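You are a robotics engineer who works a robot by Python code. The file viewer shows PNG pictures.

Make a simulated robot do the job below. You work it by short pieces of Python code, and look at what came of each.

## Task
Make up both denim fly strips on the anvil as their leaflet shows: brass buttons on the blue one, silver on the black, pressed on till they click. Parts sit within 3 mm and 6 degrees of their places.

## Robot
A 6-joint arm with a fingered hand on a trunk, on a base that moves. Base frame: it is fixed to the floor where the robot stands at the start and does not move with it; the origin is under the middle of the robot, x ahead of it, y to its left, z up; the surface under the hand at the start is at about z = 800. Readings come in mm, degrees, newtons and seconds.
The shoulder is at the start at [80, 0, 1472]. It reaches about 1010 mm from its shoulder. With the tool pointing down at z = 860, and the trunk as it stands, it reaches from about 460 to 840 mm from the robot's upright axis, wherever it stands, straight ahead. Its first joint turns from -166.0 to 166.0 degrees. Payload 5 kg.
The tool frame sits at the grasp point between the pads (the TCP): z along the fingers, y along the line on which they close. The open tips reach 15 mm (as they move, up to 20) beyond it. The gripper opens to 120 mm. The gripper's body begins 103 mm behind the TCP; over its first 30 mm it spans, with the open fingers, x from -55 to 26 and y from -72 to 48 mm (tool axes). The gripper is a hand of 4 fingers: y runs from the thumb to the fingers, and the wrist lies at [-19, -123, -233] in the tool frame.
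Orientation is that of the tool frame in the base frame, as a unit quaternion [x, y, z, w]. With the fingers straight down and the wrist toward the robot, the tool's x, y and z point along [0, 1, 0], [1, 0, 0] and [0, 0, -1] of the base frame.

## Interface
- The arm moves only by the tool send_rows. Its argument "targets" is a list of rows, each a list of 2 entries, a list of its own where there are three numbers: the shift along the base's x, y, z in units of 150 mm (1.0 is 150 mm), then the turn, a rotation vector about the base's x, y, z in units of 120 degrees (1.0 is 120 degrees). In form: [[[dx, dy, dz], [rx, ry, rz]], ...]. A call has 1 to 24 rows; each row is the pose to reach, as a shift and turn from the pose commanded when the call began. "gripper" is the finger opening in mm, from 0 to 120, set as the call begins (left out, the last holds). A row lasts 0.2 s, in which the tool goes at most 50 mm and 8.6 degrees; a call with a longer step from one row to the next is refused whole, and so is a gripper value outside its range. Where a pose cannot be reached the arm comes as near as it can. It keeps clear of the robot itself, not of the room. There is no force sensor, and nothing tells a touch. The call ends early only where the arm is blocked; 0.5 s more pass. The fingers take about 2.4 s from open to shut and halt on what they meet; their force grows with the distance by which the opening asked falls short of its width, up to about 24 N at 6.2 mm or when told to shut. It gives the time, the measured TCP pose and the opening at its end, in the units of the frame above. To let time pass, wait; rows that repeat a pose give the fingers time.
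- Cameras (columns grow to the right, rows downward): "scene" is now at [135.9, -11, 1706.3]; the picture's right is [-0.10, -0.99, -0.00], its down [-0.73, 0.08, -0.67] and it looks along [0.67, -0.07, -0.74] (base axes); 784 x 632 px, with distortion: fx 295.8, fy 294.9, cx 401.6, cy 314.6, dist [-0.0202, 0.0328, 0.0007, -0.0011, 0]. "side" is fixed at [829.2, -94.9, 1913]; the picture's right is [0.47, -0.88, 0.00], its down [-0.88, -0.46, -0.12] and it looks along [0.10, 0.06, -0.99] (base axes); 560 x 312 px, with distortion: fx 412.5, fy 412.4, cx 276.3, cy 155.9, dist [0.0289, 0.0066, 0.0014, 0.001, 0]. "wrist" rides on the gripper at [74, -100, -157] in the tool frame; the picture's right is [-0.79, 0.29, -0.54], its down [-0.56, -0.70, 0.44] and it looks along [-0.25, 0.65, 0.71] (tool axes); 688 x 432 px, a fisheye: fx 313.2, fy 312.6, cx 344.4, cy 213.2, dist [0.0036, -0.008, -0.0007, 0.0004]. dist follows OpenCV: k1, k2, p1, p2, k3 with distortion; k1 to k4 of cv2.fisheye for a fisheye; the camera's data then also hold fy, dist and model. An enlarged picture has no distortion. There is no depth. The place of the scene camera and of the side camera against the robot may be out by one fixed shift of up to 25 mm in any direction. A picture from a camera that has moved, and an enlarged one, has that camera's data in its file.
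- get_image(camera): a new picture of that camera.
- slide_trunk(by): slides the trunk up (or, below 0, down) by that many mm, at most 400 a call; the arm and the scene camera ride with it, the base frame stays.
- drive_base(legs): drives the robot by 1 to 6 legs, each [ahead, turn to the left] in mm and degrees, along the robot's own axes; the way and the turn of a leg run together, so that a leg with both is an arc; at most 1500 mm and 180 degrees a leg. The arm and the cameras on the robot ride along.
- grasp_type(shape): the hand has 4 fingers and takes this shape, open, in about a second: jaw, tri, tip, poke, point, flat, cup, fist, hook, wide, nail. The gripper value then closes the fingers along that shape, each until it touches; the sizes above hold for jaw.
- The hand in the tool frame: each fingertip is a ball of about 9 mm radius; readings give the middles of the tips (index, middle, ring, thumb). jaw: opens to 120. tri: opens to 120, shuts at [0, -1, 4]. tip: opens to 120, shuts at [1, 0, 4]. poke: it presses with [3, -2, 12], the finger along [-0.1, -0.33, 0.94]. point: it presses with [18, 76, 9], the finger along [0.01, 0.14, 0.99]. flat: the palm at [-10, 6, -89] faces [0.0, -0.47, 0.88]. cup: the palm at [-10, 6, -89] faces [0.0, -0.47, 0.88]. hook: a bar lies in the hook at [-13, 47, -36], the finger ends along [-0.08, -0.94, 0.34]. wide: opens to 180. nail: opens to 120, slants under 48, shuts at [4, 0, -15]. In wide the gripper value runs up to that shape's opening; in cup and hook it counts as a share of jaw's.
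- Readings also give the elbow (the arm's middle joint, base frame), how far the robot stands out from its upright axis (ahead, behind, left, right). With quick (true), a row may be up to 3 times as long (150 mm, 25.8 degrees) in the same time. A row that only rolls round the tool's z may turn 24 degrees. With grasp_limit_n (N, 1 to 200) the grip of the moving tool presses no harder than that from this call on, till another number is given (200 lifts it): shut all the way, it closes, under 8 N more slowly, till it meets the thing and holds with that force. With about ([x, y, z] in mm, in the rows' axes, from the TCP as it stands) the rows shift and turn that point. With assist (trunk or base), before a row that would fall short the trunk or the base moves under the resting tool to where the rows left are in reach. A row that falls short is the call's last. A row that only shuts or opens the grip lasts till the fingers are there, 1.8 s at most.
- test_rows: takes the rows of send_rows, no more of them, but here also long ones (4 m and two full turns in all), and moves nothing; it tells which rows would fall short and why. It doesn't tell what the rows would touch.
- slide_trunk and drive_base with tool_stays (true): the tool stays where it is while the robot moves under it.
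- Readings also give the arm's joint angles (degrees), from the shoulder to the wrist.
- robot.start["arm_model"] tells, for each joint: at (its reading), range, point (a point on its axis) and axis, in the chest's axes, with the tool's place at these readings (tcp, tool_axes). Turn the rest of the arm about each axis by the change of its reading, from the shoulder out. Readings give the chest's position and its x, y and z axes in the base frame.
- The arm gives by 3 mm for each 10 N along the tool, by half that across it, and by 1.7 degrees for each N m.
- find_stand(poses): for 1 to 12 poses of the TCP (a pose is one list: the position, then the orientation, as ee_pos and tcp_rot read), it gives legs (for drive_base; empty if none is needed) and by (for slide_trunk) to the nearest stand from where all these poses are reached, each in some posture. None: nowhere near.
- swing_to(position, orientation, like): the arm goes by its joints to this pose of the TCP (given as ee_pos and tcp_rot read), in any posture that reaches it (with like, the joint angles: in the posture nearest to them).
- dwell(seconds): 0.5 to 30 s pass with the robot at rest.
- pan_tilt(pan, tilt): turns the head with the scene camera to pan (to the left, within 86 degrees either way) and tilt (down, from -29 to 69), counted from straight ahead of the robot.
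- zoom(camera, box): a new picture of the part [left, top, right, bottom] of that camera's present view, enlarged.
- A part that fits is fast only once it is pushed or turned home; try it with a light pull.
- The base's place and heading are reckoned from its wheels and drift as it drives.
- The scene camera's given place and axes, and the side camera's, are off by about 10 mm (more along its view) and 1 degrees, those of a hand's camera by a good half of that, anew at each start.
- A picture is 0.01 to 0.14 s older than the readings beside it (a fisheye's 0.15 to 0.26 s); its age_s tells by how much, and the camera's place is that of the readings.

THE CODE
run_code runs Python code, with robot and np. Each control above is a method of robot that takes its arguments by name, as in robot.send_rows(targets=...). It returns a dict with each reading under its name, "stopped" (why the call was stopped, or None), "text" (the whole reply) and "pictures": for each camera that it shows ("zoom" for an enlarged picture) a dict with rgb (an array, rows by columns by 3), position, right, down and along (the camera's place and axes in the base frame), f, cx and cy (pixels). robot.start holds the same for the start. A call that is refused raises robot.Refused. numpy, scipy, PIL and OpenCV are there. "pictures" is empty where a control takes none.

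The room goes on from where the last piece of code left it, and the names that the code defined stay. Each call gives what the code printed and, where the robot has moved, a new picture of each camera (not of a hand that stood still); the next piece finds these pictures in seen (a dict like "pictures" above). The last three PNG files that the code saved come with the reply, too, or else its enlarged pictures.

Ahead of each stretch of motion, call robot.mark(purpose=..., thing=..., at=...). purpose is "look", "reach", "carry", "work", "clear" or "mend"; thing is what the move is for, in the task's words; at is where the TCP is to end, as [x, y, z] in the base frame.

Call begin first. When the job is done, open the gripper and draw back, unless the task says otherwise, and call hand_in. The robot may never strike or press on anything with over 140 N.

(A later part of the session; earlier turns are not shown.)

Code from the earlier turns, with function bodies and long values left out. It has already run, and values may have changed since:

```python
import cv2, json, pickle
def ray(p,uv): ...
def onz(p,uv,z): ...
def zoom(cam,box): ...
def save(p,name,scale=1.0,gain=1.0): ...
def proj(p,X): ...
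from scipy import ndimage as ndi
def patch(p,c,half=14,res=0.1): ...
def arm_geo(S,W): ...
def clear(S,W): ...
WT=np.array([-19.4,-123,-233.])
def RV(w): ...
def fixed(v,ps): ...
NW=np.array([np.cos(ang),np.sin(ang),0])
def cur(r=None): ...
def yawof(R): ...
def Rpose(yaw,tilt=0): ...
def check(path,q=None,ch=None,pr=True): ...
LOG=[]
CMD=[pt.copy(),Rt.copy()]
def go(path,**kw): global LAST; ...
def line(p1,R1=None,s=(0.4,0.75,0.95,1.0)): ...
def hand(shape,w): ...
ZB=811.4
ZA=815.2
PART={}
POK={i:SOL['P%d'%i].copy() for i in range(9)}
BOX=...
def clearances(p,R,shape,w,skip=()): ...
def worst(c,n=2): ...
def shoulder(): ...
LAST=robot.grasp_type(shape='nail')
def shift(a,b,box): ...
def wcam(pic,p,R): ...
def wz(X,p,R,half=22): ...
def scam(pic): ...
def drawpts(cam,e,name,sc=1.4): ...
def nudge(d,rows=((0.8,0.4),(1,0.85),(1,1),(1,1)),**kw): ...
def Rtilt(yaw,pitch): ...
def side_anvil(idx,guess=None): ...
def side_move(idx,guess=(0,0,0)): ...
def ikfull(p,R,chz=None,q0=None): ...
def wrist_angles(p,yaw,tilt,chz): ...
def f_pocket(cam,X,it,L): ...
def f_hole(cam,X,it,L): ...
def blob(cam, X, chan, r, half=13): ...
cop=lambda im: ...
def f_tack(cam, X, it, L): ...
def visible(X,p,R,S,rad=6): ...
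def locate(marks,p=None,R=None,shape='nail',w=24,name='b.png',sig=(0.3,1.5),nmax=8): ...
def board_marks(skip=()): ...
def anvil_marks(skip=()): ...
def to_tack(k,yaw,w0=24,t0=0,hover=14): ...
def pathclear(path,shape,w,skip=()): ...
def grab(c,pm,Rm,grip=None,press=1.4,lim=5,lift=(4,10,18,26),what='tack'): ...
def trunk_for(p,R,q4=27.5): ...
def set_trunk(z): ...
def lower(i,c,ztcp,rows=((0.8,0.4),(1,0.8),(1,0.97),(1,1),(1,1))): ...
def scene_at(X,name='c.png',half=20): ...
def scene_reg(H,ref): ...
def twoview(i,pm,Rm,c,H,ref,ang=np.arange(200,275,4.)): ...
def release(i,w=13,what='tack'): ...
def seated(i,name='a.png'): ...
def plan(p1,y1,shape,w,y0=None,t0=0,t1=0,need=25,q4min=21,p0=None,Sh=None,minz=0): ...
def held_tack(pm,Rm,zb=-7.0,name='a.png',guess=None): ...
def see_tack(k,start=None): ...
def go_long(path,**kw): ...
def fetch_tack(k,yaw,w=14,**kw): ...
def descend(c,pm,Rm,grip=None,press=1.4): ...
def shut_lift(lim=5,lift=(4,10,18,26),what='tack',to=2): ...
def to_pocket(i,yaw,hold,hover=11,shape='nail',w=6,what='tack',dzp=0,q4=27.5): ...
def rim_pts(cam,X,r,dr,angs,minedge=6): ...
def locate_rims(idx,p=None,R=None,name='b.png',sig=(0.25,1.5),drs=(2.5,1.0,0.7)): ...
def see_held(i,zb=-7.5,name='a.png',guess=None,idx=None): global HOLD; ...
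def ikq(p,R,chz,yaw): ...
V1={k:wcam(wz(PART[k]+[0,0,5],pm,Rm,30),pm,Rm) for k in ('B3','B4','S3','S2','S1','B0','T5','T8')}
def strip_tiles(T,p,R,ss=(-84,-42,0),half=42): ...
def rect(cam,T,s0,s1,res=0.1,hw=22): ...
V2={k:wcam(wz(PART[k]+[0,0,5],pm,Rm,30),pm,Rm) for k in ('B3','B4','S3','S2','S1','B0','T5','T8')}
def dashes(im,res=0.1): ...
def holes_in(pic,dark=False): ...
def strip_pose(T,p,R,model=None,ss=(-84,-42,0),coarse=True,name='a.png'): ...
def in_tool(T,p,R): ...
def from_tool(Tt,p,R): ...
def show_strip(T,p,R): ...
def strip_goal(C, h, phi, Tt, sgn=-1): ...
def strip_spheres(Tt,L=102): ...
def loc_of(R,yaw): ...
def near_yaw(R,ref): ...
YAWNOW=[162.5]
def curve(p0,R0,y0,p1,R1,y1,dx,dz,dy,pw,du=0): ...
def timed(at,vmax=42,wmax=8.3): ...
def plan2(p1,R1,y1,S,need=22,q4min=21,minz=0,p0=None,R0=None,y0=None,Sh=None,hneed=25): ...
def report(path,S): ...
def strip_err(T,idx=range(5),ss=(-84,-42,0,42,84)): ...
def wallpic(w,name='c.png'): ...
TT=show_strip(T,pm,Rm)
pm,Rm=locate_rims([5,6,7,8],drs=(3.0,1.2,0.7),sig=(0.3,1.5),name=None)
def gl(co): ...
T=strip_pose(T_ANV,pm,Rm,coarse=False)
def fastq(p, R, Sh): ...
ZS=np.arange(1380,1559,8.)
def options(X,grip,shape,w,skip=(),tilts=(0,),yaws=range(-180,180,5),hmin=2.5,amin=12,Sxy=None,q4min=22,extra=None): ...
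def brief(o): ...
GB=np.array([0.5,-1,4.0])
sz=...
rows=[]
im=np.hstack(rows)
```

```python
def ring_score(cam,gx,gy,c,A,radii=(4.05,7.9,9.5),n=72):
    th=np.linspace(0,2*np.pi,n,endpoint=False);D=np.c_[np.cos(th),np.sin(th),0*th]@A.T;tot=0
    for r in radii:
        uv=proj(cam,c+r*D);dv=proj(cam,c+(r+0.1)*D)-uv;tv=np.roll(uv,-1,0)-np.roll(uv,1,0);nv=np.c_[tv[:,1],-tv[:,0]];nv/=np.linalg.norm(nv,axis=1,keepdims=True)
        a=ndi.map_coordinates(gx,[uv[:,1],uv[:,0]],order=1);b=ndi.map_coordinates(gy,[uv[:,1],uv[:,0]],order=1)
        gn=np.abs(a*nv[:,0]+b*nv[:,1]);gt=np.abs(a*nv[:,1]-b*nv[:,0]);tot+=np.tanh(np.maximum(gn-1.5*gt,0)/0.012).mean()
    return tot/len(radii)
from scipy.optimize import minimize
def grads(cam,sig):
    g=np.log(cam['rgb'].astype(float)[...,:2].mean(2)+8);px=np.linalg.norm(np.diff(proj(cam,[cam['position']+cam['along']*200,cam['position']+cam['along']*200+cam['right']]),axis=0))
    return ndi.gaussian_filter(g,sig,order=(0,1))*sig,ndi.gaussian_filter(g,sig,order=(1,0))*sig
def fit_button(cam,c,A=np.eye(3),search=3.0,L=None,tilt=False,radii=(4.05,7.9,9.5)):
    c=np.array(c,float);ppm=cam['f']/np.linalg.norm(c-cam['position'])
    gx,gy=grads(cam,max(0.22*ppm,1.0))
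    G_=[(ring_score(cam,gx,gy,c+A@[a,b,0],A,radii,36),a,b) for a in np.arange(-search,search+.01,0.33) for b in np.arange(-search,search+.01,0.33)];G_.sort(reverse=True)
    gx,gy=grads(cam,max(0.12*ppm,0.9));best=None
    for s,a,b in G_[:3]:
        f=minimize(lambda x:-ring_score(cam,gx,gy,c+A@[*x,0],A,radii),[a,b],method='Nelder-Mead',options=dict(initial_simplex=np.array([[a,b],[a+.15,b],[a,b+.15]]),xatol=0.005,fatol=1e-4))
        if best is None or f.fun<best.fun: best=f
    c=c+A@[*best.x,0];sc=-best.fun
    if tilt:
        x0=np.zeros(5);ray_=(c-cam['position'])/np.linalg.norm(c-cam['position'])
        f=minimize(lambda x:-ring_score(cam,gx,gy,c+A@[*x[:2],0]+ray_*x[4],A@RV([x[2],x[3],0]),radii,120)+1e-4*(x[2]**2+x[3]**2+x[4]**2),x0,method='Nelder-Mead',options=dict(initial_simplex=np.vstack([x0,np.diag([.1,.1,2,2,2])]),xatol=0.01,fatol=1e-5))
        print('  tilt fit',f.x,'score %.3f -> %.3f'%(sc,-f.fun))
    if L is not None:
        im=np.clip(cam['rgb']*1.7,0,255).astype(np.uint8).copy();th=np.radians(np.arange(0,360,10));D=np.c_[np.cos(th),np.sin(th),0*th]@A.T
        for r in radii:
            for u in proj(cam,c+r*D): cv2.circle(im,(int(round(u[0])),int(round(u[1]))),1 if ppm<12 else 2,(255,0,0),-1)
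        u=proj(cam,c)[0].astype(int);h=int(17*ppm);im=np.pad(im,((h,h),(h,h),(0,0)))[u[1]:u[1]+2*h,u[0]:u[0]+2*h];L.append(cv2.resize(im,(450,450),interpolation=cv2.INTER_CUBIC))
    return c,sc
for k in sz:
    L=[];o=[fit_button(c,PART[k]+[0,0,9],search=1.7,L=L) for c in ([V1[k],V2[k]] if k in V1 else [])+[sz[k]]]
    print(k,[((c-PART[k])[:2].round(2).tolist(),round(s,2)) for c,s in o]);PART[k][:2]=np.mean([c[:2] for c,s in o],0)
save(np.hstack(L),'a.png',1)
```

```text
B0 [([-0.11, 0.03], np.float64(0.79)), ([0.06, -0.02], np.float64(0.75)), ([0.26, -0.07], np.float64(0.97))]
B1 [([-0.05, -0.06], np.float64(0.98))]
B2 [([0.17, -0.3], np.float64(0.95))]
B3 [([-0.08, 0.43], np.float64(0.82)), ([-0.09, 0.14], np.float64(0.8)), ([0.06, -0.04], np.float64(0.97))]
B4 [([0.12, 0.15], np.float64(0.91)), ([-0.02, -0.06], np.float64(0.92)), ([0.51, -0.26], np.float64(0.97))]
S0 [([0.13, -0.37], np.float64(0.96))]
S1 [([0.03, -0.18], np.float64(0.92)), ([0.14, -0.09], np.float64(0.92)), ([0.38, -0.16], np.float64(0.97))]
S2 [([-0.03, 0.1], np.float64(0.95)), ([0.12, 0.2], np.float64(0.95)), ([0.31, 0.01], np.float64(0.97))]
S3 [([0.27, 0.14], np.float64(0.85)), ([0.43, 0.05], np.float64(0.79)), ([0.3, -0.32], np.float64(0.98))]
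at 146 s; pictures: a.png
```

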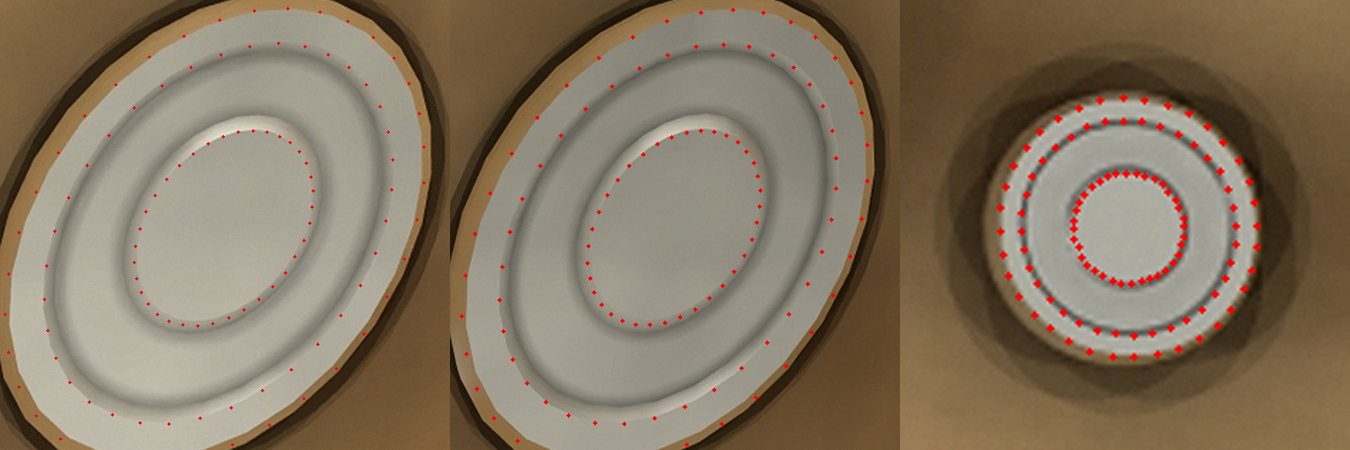

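```python
GB=np.array([1.0,-1.0,3.6])   # middle of the button's top face in the tool frame, fingertips just off the board
CMD[0],CMD[1]=pm.copy(),Rm.copy()
pu,Ru,_=strip_goal(POK[2]-15*NW,24,0,TT)
first=line(pu,Ru,s=(0.2,0.55,1.0))
Rb=Rpose(20);fin=PART['B1']+[0,0,9]-Rb@GB
S35=hand('nail',35)
second=plan2(fin+[0,0,75]-10*NW,Rb,20,S35,p0=pu,R0=Ru,y0=yawof(Ru),minz=30,need=20)
path=first+second;print(report(path,S35));print(report(first,S35),[round(float((((S35[:,:3]@R.T+p)[:,2]-S35[:,3]).min()-ZA)),1) for p,R in first])
print('open hand',worst(clearances(path[-1][0],Rb,'tip',120),3),'final',worst(clearances(fin,Rb,'tip',30,skip=('B1',)),3),clear(shoulder(),fin+Rb@WT)[:2])
check(path)
```

```text
plan (dx,dz,dyaw,pw) (0, 75, -45, 1) short by 0 arm 24 hand 17 q4 40 q6 70
(19, 12.4, [2, 4, 7, 8, 11, 16, 22, 29, 35, 40, 43, 44, 45, 45, 47, 49, 52, 54, 55], 46)
(3, 12.4, [2, 4, 7], 46) [4.4, 12.3, 22.3]
open hand wall 47 tub 50 B3 65 final T5 14 S3 17 T6 21 (array(66.58), np.float64(27.37367857537557))
[1020.  167.  818.] 2 [-21.  29.   0.  33. -49. -24.  66.] err 0.0 leaf 12 wrist-wall 229
[1014.  166.  823.] 2 [-21.  28.   0.  38. -35. -30.  52.] err 0.0 leaf 18 wrist-wall 219
[1007.  165.  831.] 2 [-20.  29.   0.  41. -25. -37.  42.] err 0.0 leaf 29 wrist-wall 204
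[1007.  155.  841.] -1 [-20.  27.   0.  46. -26. -41.  44.] err 0.0 leaf 26 wrist-wall 206
[1007.  134.  858.] -8 [-20.  25.   0.  52. -28. -48.  49.] err 0.0 leaf 23 wrist-wall 208
[1008.  106.  876.] -16 [-18.  23.   0.  59. -29. -55.  54.] err 0.0 leaf 24 wrist-wall 208
[1008.   71.  896.] -24 [-17.  21.   0.  64. -30. -62.  58.] err 0.0 leaf 26 wrist-wall 206
[1009.   34.  913.] -30 [-14.  20.   0.  69. -31. -67.  59.] err 0.0 leaf 28 wrist-wall 204
[1010.   -4.  927.] -33 [-10.  18.   0.  74. -30. -70.  57.] err 0.0 leaf 28 wrist-wall 204
[1010.  -43.  937.] -34 [ -6.  17.   0.  78. -28. -70.  53.] err 0.0 leaf 28 wrist-wall 207
[1011.  -84.  943.] -32 [ -1.  16.   0.  81. -25. -68.  45.] err 0.0 leaf 28 wrist-wall 213
[1012. -124.  943.] -27 [  5.  14.   0.  83. -19. -65.  34.] err 0.0 leaf 26 wrist-wall 222
[1012. -163.  940.] -19 [ 11.  14.   0.  83. -11. -61.  18.] err 0.0 leaf 25 wrist-wall 232
[1013. -194.  934.] -11 [ 17.  14.   0.  81.  -1. -58.   3.] err 0.0 leaf 24 wrist-wall 239
[1013. -220.  927.] -3 [ 22.  16.   0.  78.   8. -57. -13.] err 0.0 leaf 24 wrist-wall 243
[1014. -243.  919.] 5 [ 26.  18.   0.  73.  16. -57. -28.] err 0.0 leaf 26 wrist-wall 244
[1014. -263.  910.] 13 [ 30.  21.   0.  67.  24. -59. -42.] err 0.0 leaf 31 wrist-wall 243
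[1014. -276.  903.] 18 [ 32.  24.   0.  61.  28. -59. -51.] err 0.0 leaf 37 wrist-wall 241
[1014. -280.  899.] 20 [ 33.  25.   0.  59.  29. -59. -54.] err 0.0 leaf 41 wrist-wall 239
at 146 s; pictures: none, as the robot has not moved
```

```python
second=plan2(fin+[0,0,75]-10*NW,Rb,20,S35,p0=pu,R0=Ru,y0=yawof(Ru),minz=30,need=15)
path=first+second;rp=report(path,S35);print(rp);assert rp[1]>11 and rp[3]>20
robot.mark(purpose='reach',thing='brass button on the board',at=fin.tolist())
go_long(path);YAWNOW[0]=20
LAST=robot.grasp_type(shape='tip');print(LAST['width'],LAST['fingertips'])
go(line(fin+[0,0,16],Rb,s=(0.08,0.2,0.35,0.5,0.64,0.77,0.88,0.96,1,1,1)),gripper=30,grasp_limit_n=10)
def f_button(cam,X,it,L):
    c,s=fit_button(cam,X,search=2.7 if it==0 else 0.4,L=None);return c,s>0.55
def board_marks(skip=()): return [(PART[k],f_tack) if k[0]=='T' else (PART[k]+[0,0,9],f_button) for k in PART if k not in skip]
pm,Rm=locate(board_marks(),shape='tip',w=30,nmax=6);print(pm-CMD[0],LAST['fingertips'])
def see_button(X,pm,Rm,A=np.eye(3),name='a.png',tilt=False,search=3.0):
    cam=wcam(wz(X,pm,Rm,32),pm,Rm);L=[];c,s=fit_button(cam,X,A,search,L,tilt);save(cv2.resize(L[0],(800,800),interpolation=cv2.INTER_CUBIC),name,1)
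    print('button - expected',c-X,'in tool',(c-pm)@Rm,'score %.2f'%s);return c
c=see_button(PART['B1']+[0,0,9],pm,Rm)
```

```text
plan (dx,dz,dyaw,pw) (0, 30, 45, 1) short by 0 arm 18 hand 17 q4 40 q6 71
(19, 12.4, [2, 4, 7, 8, 10, 14, 19, 25, 29, 32, 35, 39, 43, 49, 55, 56, 55, 55, 55], 46)
t 150.5 pos [1013.2 -279.7  898.8] err [-1.1   0.66 -0.2 ] rot err [ 0.52  0.34 -0.05] width 34.2 stopped None chest z 1557.7 q [32.7, 25.3, 0.0, 58.5, 29.7, -59.6, -54.1]
  tips [2.3, 26.0, -14.3] [2.1, -28.4, -17.4]
109.6 [[-0.5, 65.8, 4.2], [-10.3, -3.7, -55.5], [-33.2, -8.9, -65.3], [1.1, -67.2, 3.1]]
t 153.8 pos [1023.8 -276.5  841.2] err [-0.42  2.65  1.2 ] rot err [0.29 0.22 0.04] width 28.8 stopped None chest z 1557.7 q [32.1, 32.0, 0.0, 36.5, 35.7, -46.3, -64.1]
  tips [1.2, 24.5, 5.7] [0.1, -24.7, 2.1]
locate n 6 of 6 corr [-0.11  0.16  0.09 -1.98 -3.07 -1.79] sd [0.13 0.13 0.27] rms 0.7
[-2.41 -0.42 -0.59] [[1.2, 24.5, 5.7], [-11.6, -3.6, -55.4], [-33.0, -8.0, -66.3], [0.1, -24.7, 2.1]]
button - expected [-0.1   0.31  0.  ] in tool [ 0.8   1.52 19.01] score 0.79
at 154 s; pictures: scene, wrist, side, b.png, a.png
```

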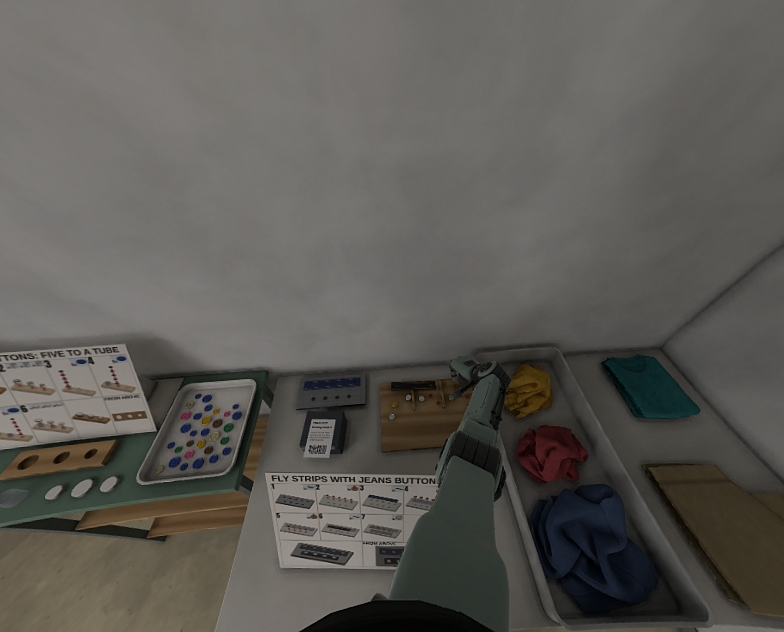

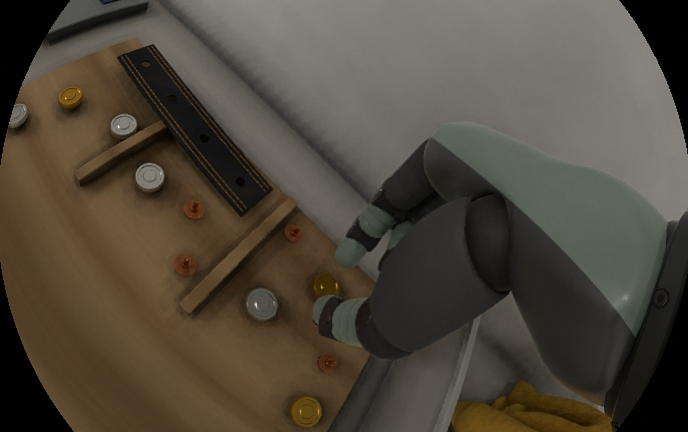

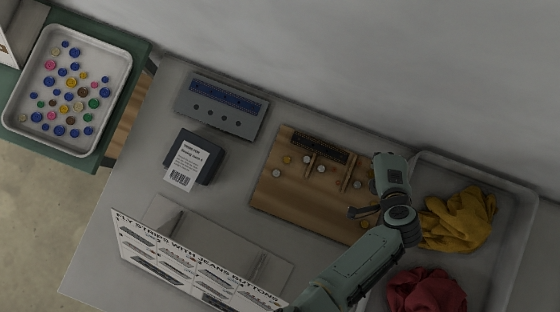

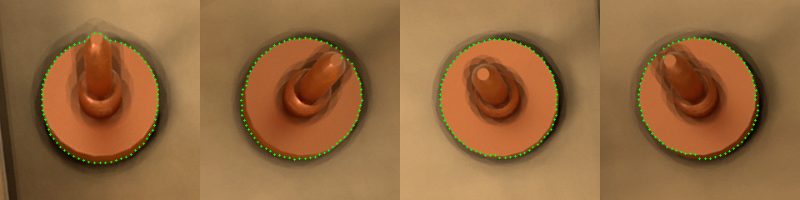

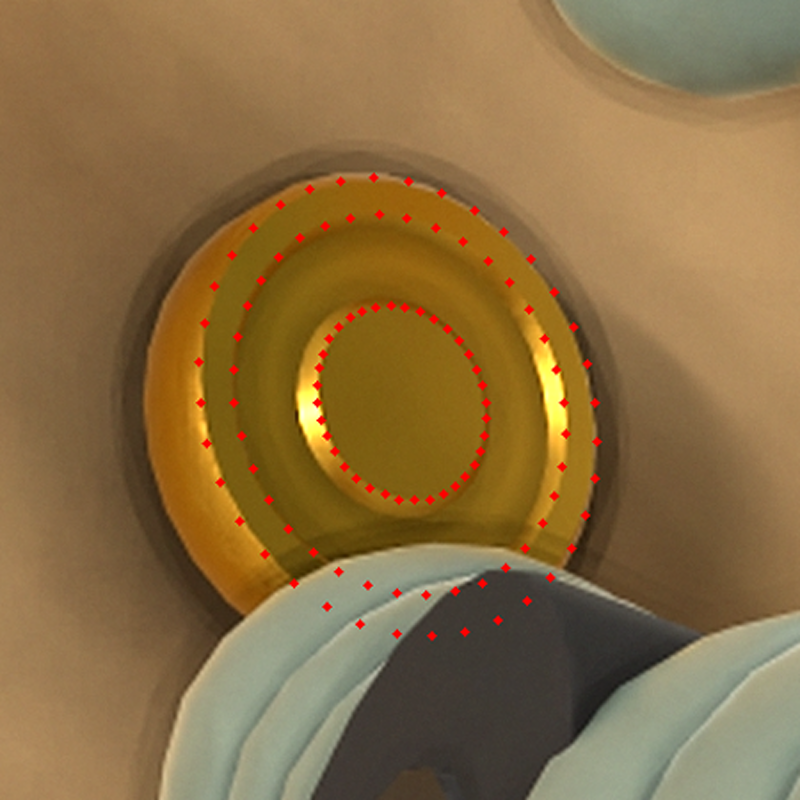

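```python
KH=np.array([(1011.9,-60,828.4),(1016.9,-101.3,824.1),(1021.7,-143.2,819.9),(1026.5,-184.8,815.6)])
V3=[wcam(wz(X,pm,Rm,36),pm,Rm) for X in KH];POSE3=(pm.copy(),Rm.copy())
GB=np.array([0.9,-0.4,4.2])
descend(c,pm,Rm,GB,press=0)
pm,Rm=locate(board_marks(('B1',)),shape='tip',w=30,nmax=6,name=None)
c=see_button(PART['B1']+[0,0,9],pm,Rm,name='b.png')
g=(c-pm)@Rm
if abs(g[0]-GB[0])<1.6 and abs(g[2]-GB[2])<1.0:
    go([(CMD[0],CMD[1])],gripper=0,grasp_limit_n=8)
    robot.mark(purpose='carry',thing='brass button onto its tack',at=(POK[1]+[0,0,15]).tolist())
    go([(CMD[0]+[0,0,d_],CMD[1]) for d_ in (4,11,19,27)])
    p_,R_=cur();c=see_button(p_+R_@g,p_,R_,tilt=True);HOLD=(c-p_)@R_
save(zoom('wrist',[280,200,420,340]),'c.png',1.2,2.0)
```

```text
t 154.9 pos [1025.1 -277.9  825.4] err [1.54 1.06 0.81] rot err [ 0.11 -0.16 -0.09] width 28.9 stopped None chest z 1557.7 q [32.0, 35.8, 0.0, 26.3, 39.8, -41.2, -69.6]
  tips [1.2, 24.5, 5.7] [0.1, -24.7, 2.1]
locate n 6 of 6 corr [-0.07  0.21  0.07 -0.74 -1.33 -0.51] sd [0.14 0.1  0.29] rms 0.76
button - expected [-0.02  0.31  0.  ] in tool [ 1.39 -0.99  4.5 ] score 0.92
t 156.4 pos [1024.6 -277.9  825.4] err [1.04 1.06 0.81] rot err [ 0.11 -0.16 -0.09] width 15.4 stopped None chest z 1557.7 q [32.0, 35.8, 0.0, 26.5, 39.7, -41.3, -69.5]
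  tips [1.9, 15.1, 3.8] [-0.1, -18.2, 2.9]
t 157.7 pos [1023.2 -276.8  852.1] err [-0.36  2.16  0.51] rot err [ 0.11 -0.16 -0.09] width 0.2 stopped None chest z 1557.7 q [32.0, 30.5, 0.0, 41.6, 33.8, -49.2, -61.2]
  tips [3.3, 10.9, 6.4] [0.7, -11.2, 3.1]
  tilt fit [ 0.09  0.04  0.33 -2.33  1.5 ] score 0.198 -> 0.209
button - expected [ 0.09 -1.25  0.  ] in tool [ 0.19 -1.33  4.5 ] score 0.20
at 158 s; pictures: scene, wrist, side, b.png, a.png, c.png
```

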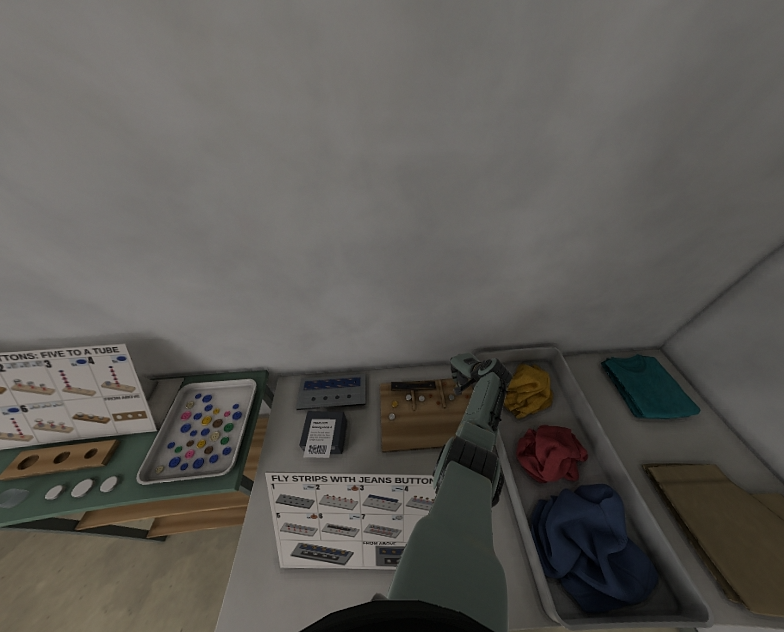

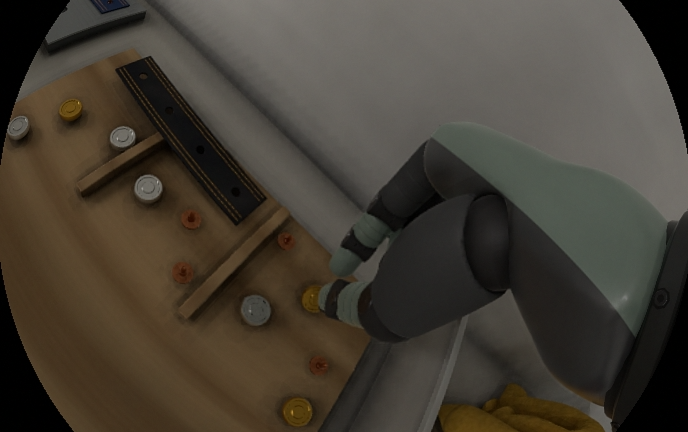

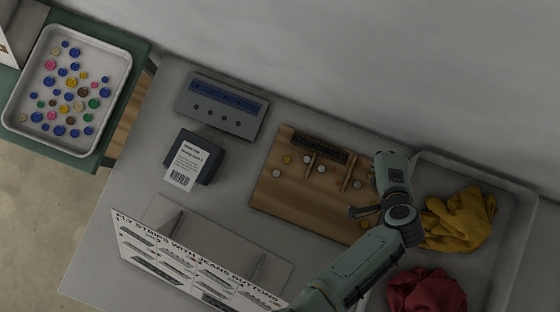

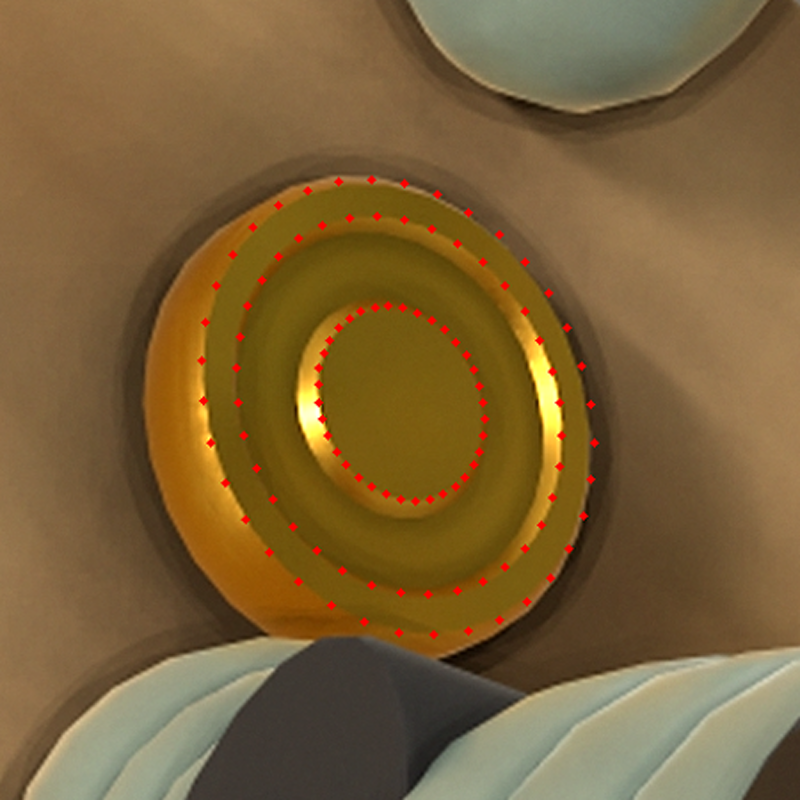

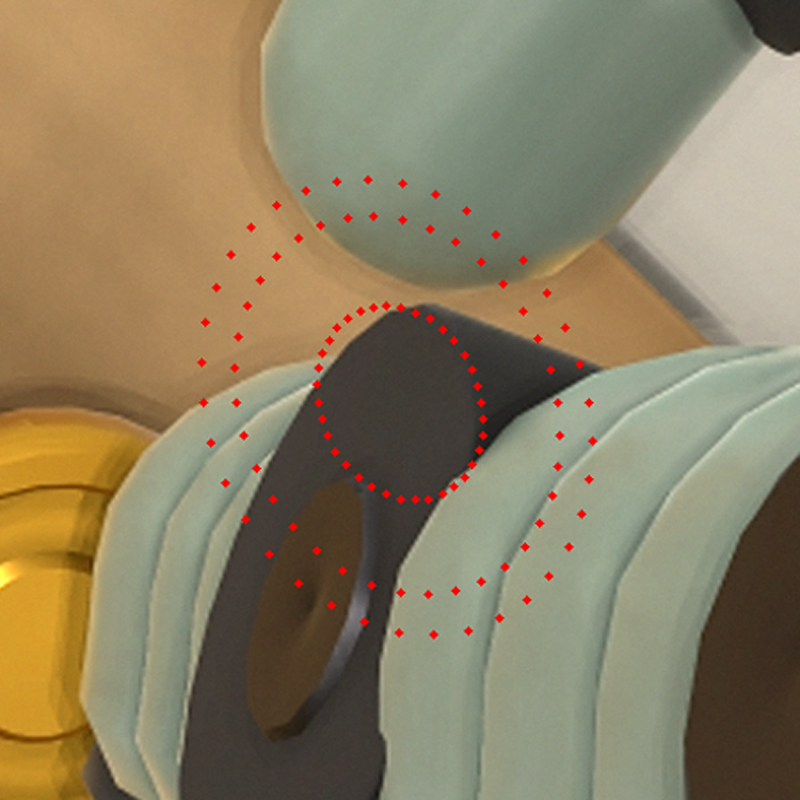

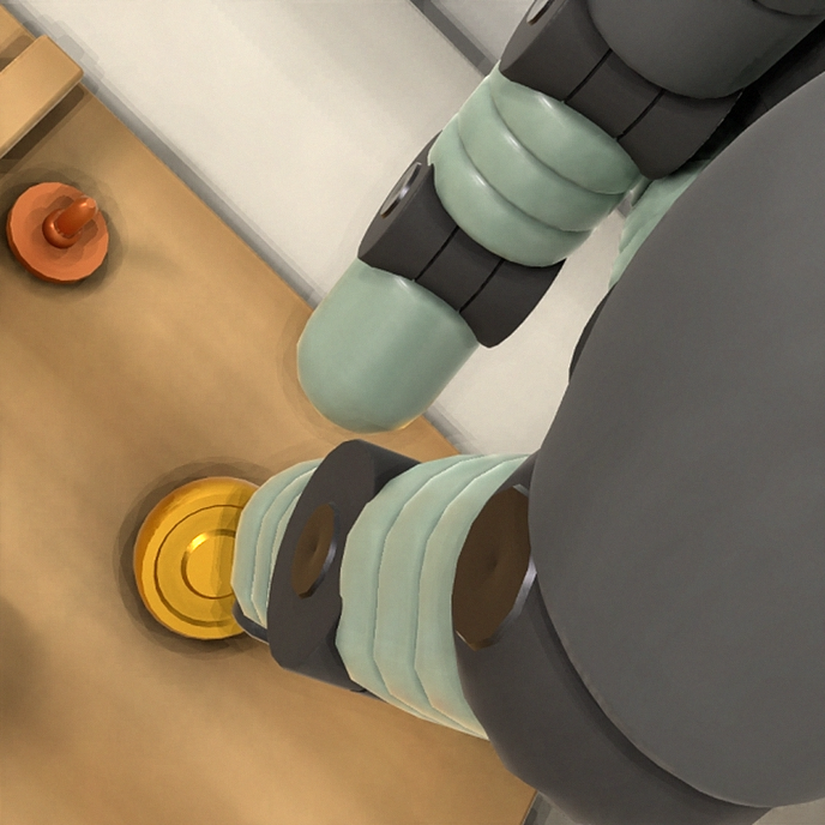

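```python
POSE_G=(pm.copy(),Rm.copy())
pm,Rm=locate(board_marks(('B1',)),shape='tip',w=0,nmax=6,name=None)
c=see_button(PART['B1']+[0,0,9],pm,Rm,name='a.png',tilt=True,search=5)
print('in the gripping pose',(c-POSE_G[0])@POSE_G[1])
for l in LOG[-6:]: print(l['time'],l['width'],l['fingertips'])
H=scene_at(pm+Rm@[0,0,8],name='c.png',half=24)
SF=robot.get_image(camera='scene')['pictures']['scene'];u=proj(scam(SF),pm)[0];H=zoom('scene',[u[0]-24,u[1]-22,u[0]+24,u[1]+16]);save(H,'c.png',1.3,2)
save(zoom('wrist',[300,230,380,330]),'b.png',1.3,2.0)
```

```text
locate n 6 of 6 corr [-0.14  0.12  0.11 -0.31 -1.84 -1.02] sd [0.16 0.17 0.26] rms 0.62
  tilt fit [ 0.11 -0.2   3.81 -1.83  0.13] score 0.449 -> 0.468
button - expected [-4.83  1.4   0.  ] in tool [ 2.91 -3.84 30.71] score 0.45
in the gripping pose [ 4.07 -5.13  4.54]
146.3 35.2 [[4.3, 25.9, -14.7], [-10.8, -4.7, -66.8], [-34.0, -5.1, -76.7], [2.1, -28.4, -17.4]]
150.5 34.2 [[2.3, 26.0, -14.3], [-10.3, -3.7, -55.5], [-33.2, -8.9, -65.3], [2.1, -28.4, -17.4]]
153.8 28.8 [[1.2, 24.5, 5.7], [-11.6, -3.6, -55.4], [-33.0, -8.0, -66.3], [0.1, -24.7, 2.1]]
154.9 28.9 [[1.2, 24.5, 5.7], [-11.6, -3.6, -55.4], [-33.0, -8.0, -66.3], [0.1, -24.7, 2.1]]
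156.4 15.4 [[1.9, 15.1, 3.8], [-11.0, -3.9, -61.9], [-32.8, -8.1, -71.1], [-0.1, -18.2, 2.9]]
157.7 0.2 [[3.3, 10.9, 6.4], [-11.7, -3.5, -55.7], [-33.4, -7.8, -66.4], [0.7, -11.2, 3.1]]
at 158 s; pictures: a.png, c.png, b.png
```

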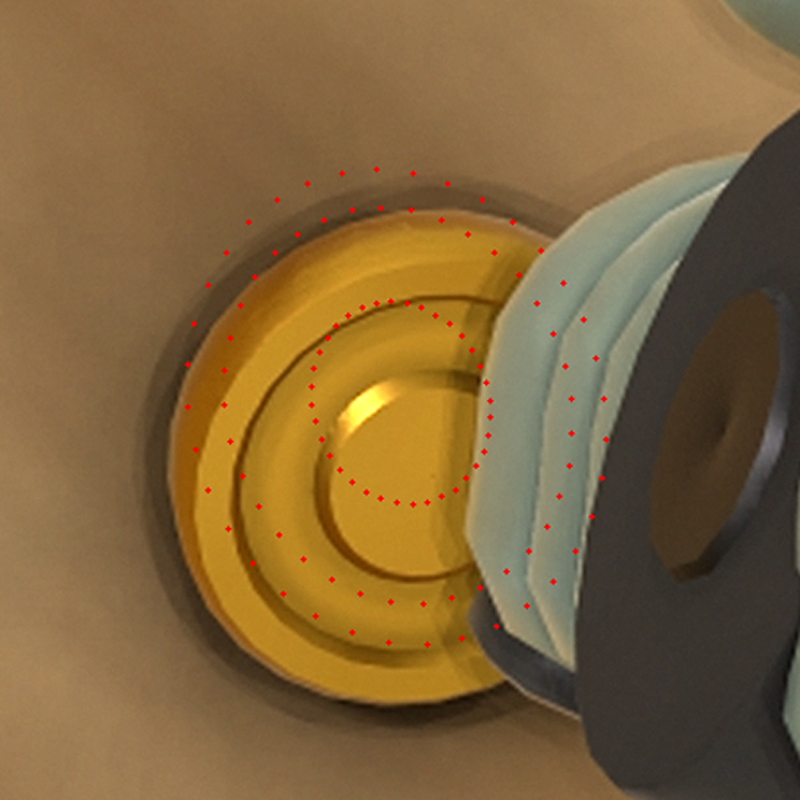

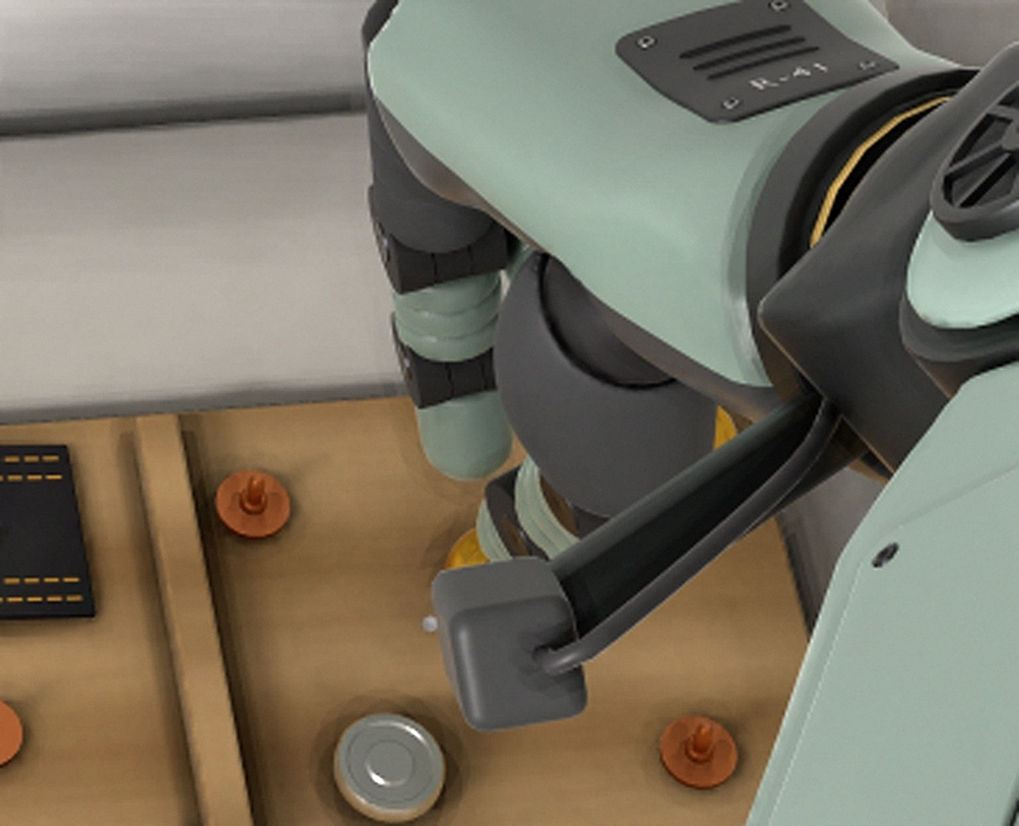

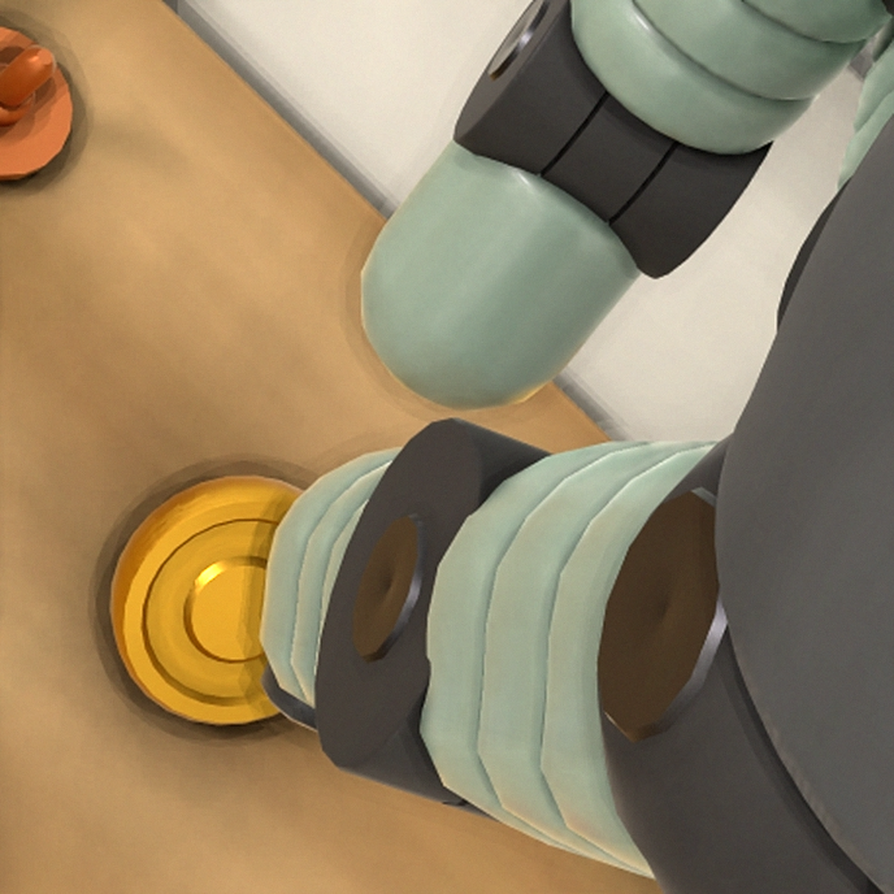

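```python
cam=wcam(zoom('wrist',[290,272,345,327]),pm,Rm)
gx,gy=grads(cam,3.0);res_=[]
def tilted(c2,az,tl):
    # button resting on its shank's edge, leaning by tl towards azimuth az; c2 = xy of the top face's middle
    d=np.array([np.cos(np.radians(az)),np.sin(np.radians(az)),0]);A=RV(tl*np.cross([0,0,1.],d));t=np.radians(tl)
    return np.r_[c2,ZB+5.5*np.sin(t)+9*np.cos(t)],A
u0=None
im=cam['rgb'];c0=onz(cam,proj(cam,c+[0,0,0])+[[8,55]],ZB+10)[0]
for az in range(140,261,15):
    for tl in (30,40,50):
        best=max((ring_score(cam,gx,gy,*tilted(c0[:2]+[a,b],az,tl),n=36),a,b) for a in np.arange(-3,3.1,.5) for b in np.arange(-3,3.1,.5));res_.append((*best,az,tl))
res_.sort(reverse=True);print(np.array(res_[:4]))
gx,gy=grads(cam,1.8);best=None
for s,a,b,az,tl in res_[:4]:
    x0=np.array([c0[0]+a,c0[1]+b,az,tl]);f=minimize(lambda x:-ring_score(cam,gx,gy,*tilted(x[:2],x[2],x[3]),n=120),x0,method='Nelder-Mead',options=dict(initial_simplex=np.vstack([x0,x0+np.diag([.2,.2,5,4])])))
    print(f.x,f.fun)
    if best is None or f.fun<best.fun: best=f
cT,AT_=tilted(best.x[:2],*best.x[2:]);print(cT,AT_[:,2],cT-PART['B1'])
im=np.clip(cam['rgb']*1.7,0,255).astype(np.uint8).copy();th=np.radians(np.arange(0,360,6));D=np.c_[np.cos(th),np.sin(th),0*th]@AT_.T
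for r,dz,col in ((4.05,0,(255,0,0)),(7.9,0,(255,0,0)),(9.5,0,(255,0,0)),(10,-3,(0,255,0)),(5.5,-9,(0,0,255))):
    for u in proj(cam,cT+r*D+dz*AT_[:,2]): cv2.circle(im,(int(round(u[0])),int(round(u[1]))),1,col,-1)
save(im,'a.png',1.5)
# side profile of an upright button, from the most slanting view
q=wz(PART['S0']+[0,0,5],pm,Rm,16);q2=wz(PART['B0']+[0,0,5],pm,Rm,16);save(q2,'b.png',1,2.0)
```

```text
[[  0.73   0.     2.   140.    50.  ]
 [  0.71  -0.5    2.   215.    30.  ]
 [  0.71   0.5    2.   155.    50.  ]
 [  0.71   0.     1.5  155.    30.  ]]
[1014.74 -278.34  141.4    51.08] -0.6622217420113432
[1014.51 -278.4   212.47   27.28] -0.6746613867364397
[1015.44 -278.59  156.95   55.17] -0.6472294670591296
[1014.59 -278.78  155.48   32.86] -0.6289399898820033
[1014.51 -278.4   821.92] [-0.39 -0.25  0.89] [-8.43  0.15 10.52]
at 158 s; pictures: a.png, b.png
```

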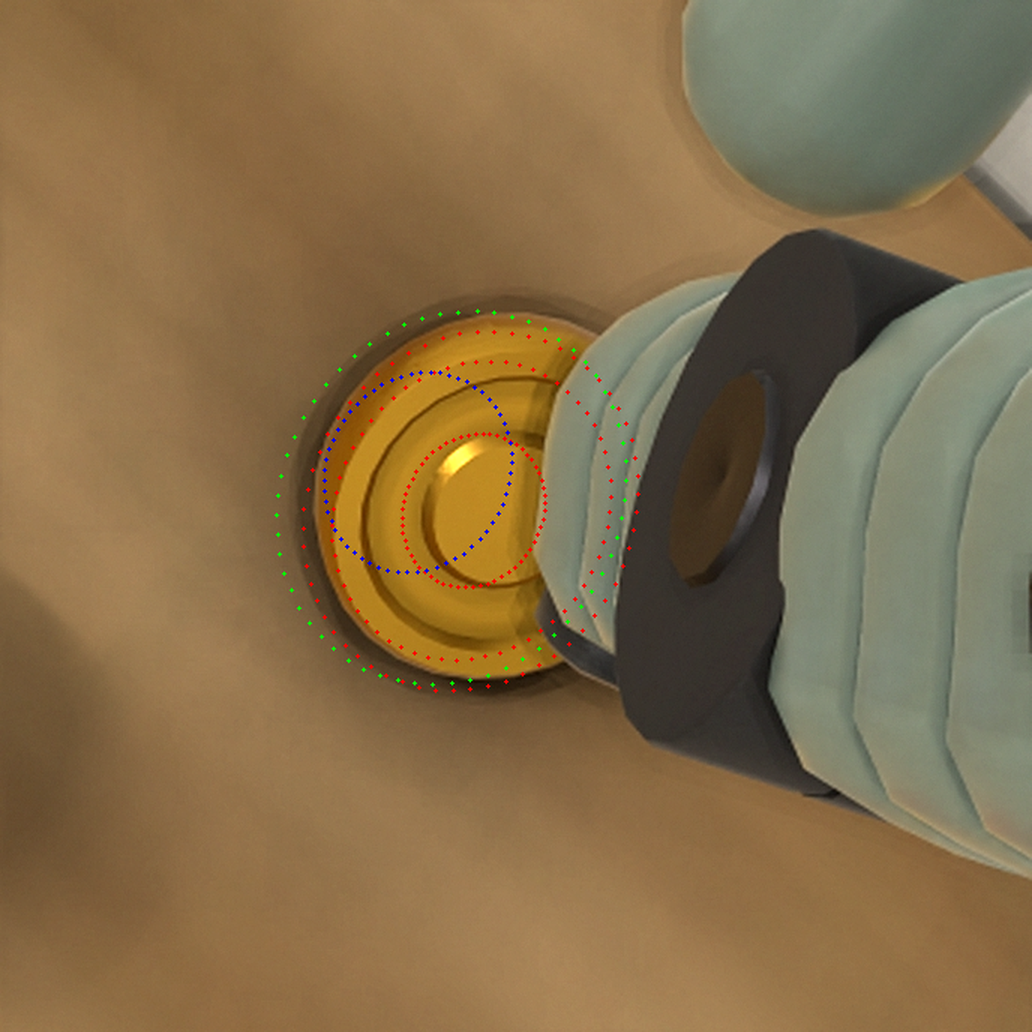

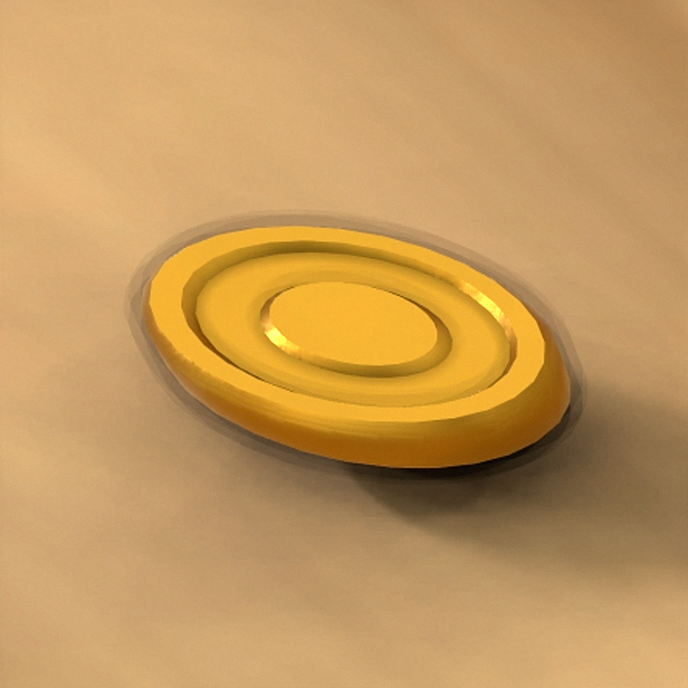

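```python
gx,gy=grads(cam,2.2);res_=[]
dirv=ray(cam,np.array([[500/1.5,520/1.5]]))[0]
def pose5(x):
    d=ray(cam,x[None,:2])[0];c=cam['position']+d*(ZB+x[4]-cam['position'][2])/d[2];az=np.radians(x[2]);return c,RV(x[3]*np.cross([0,0,1.],[np.cos(az),np.sin(az),0]))
def sc5(x,gx,gy,n=72):
    c,A=pose5(x);th=np.linspace(0,2*np.pi,n,endpoint=False);D=np.c_[np.cos(th),np.sin(th),0*th]@A.T;tot=0
    for r in (4.05,7.9,9.5):
        uv=proj(cam,c+r*D);tv=np.roll(uv,-1,0)-np.roll(uv,1,0);nv=np.c_[tv[:,1],-tv[:,0]];nv/=np.linalg.norm(nv,axis=1,keepdims=True)
        a=ndi.map_coordinates(gx,[uv[:,1],uv[:,0]],order=1);b=ndi.map_coordinates(gy,[uv[:,1],uv[:,0]],order=1)
        gn=np.abs(a*nv[:,0]+b*nv[:,1]);gt=np.abs(a*nv[:,1]-b*nv[:,0]);tot+=(np.tanh(np.maximum(gn-3*gt,0)/0.012)*(uv[:,0]<350)).sum()/max((uv[:,0]<350).sum(),n/2)
    return tot/3
for az in range(170,271,20):
    for tl in (25,40,55):
        x0=np.array([333,347,az,tl,10.]);f=minimize(lambda x:-sc5(x,gx,gy)+0.002*(x[4]-10.3)**2,x0,method='Nelder-Mead',options=dict(maxfev=350,initial_simplex=np.vstack([x0,x0+np.diag([3,3,8,6,1])])));res_.append((f.fun,*f.x))
res_.sort();print(np.array(res_[:6]))
cT,AT_=pose5(np.array(res_[0][1:]));print(cT,AT_[:,2],cT-PART['B1'],'view dir',-dirv)
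im=np.clip(cam['rgb']*1.7,0,255).astype(np.uint8).copy();th=np.radians(np.arange(0,360,6));D=np.c_[np.cos(th),np.sin(th),0*th]@AT_.T
for r,dz,col in ((4.05,0,(255,0,0)),(7.9,0,(255,0,0)),(9.5,0,(255,0,0)),(10,-3,(0,255,0)),(5.5,-9,(0,0,255))):
    for u in proj(cam,cT+r*D+dz*AT_[:,2]): cv2.circle(im,(int(round(u[0])),int(round(u[1]))),1,col,-1)
save(im,'a.png',1.5)
q=zoom('scene',[405,477,450,507]);save(q,'b.png',1.5,1.5)
q=zoom('scene',[439,481,451,491]);save(q,'c.png',1.0,1.5)
```

```text
[[ -0.88 339.61 343.86 205.44  43.14   8.37]
 [ -0.87 337.3  343.97 211.74  42.9   10.32]
 [ -0.87 339.69 345.44 206.69  42.07  11.26]
 [ -0.86 338.19 343.72 206.49  45.11  11.63]
 [ -0.86 336.9  342.98 216.13  42.24  11.27]
 [ -0.85 338.01 346.06 201.34  45.45  10.03]]
[1017.16 -280.5   819.77] [-0.62 -0.29  0.73] [-5.78 -1.94  8.37] view dir [-0.49  0.17  0.86]
at 158 s; pictures: a.png, b.png, c.png
```

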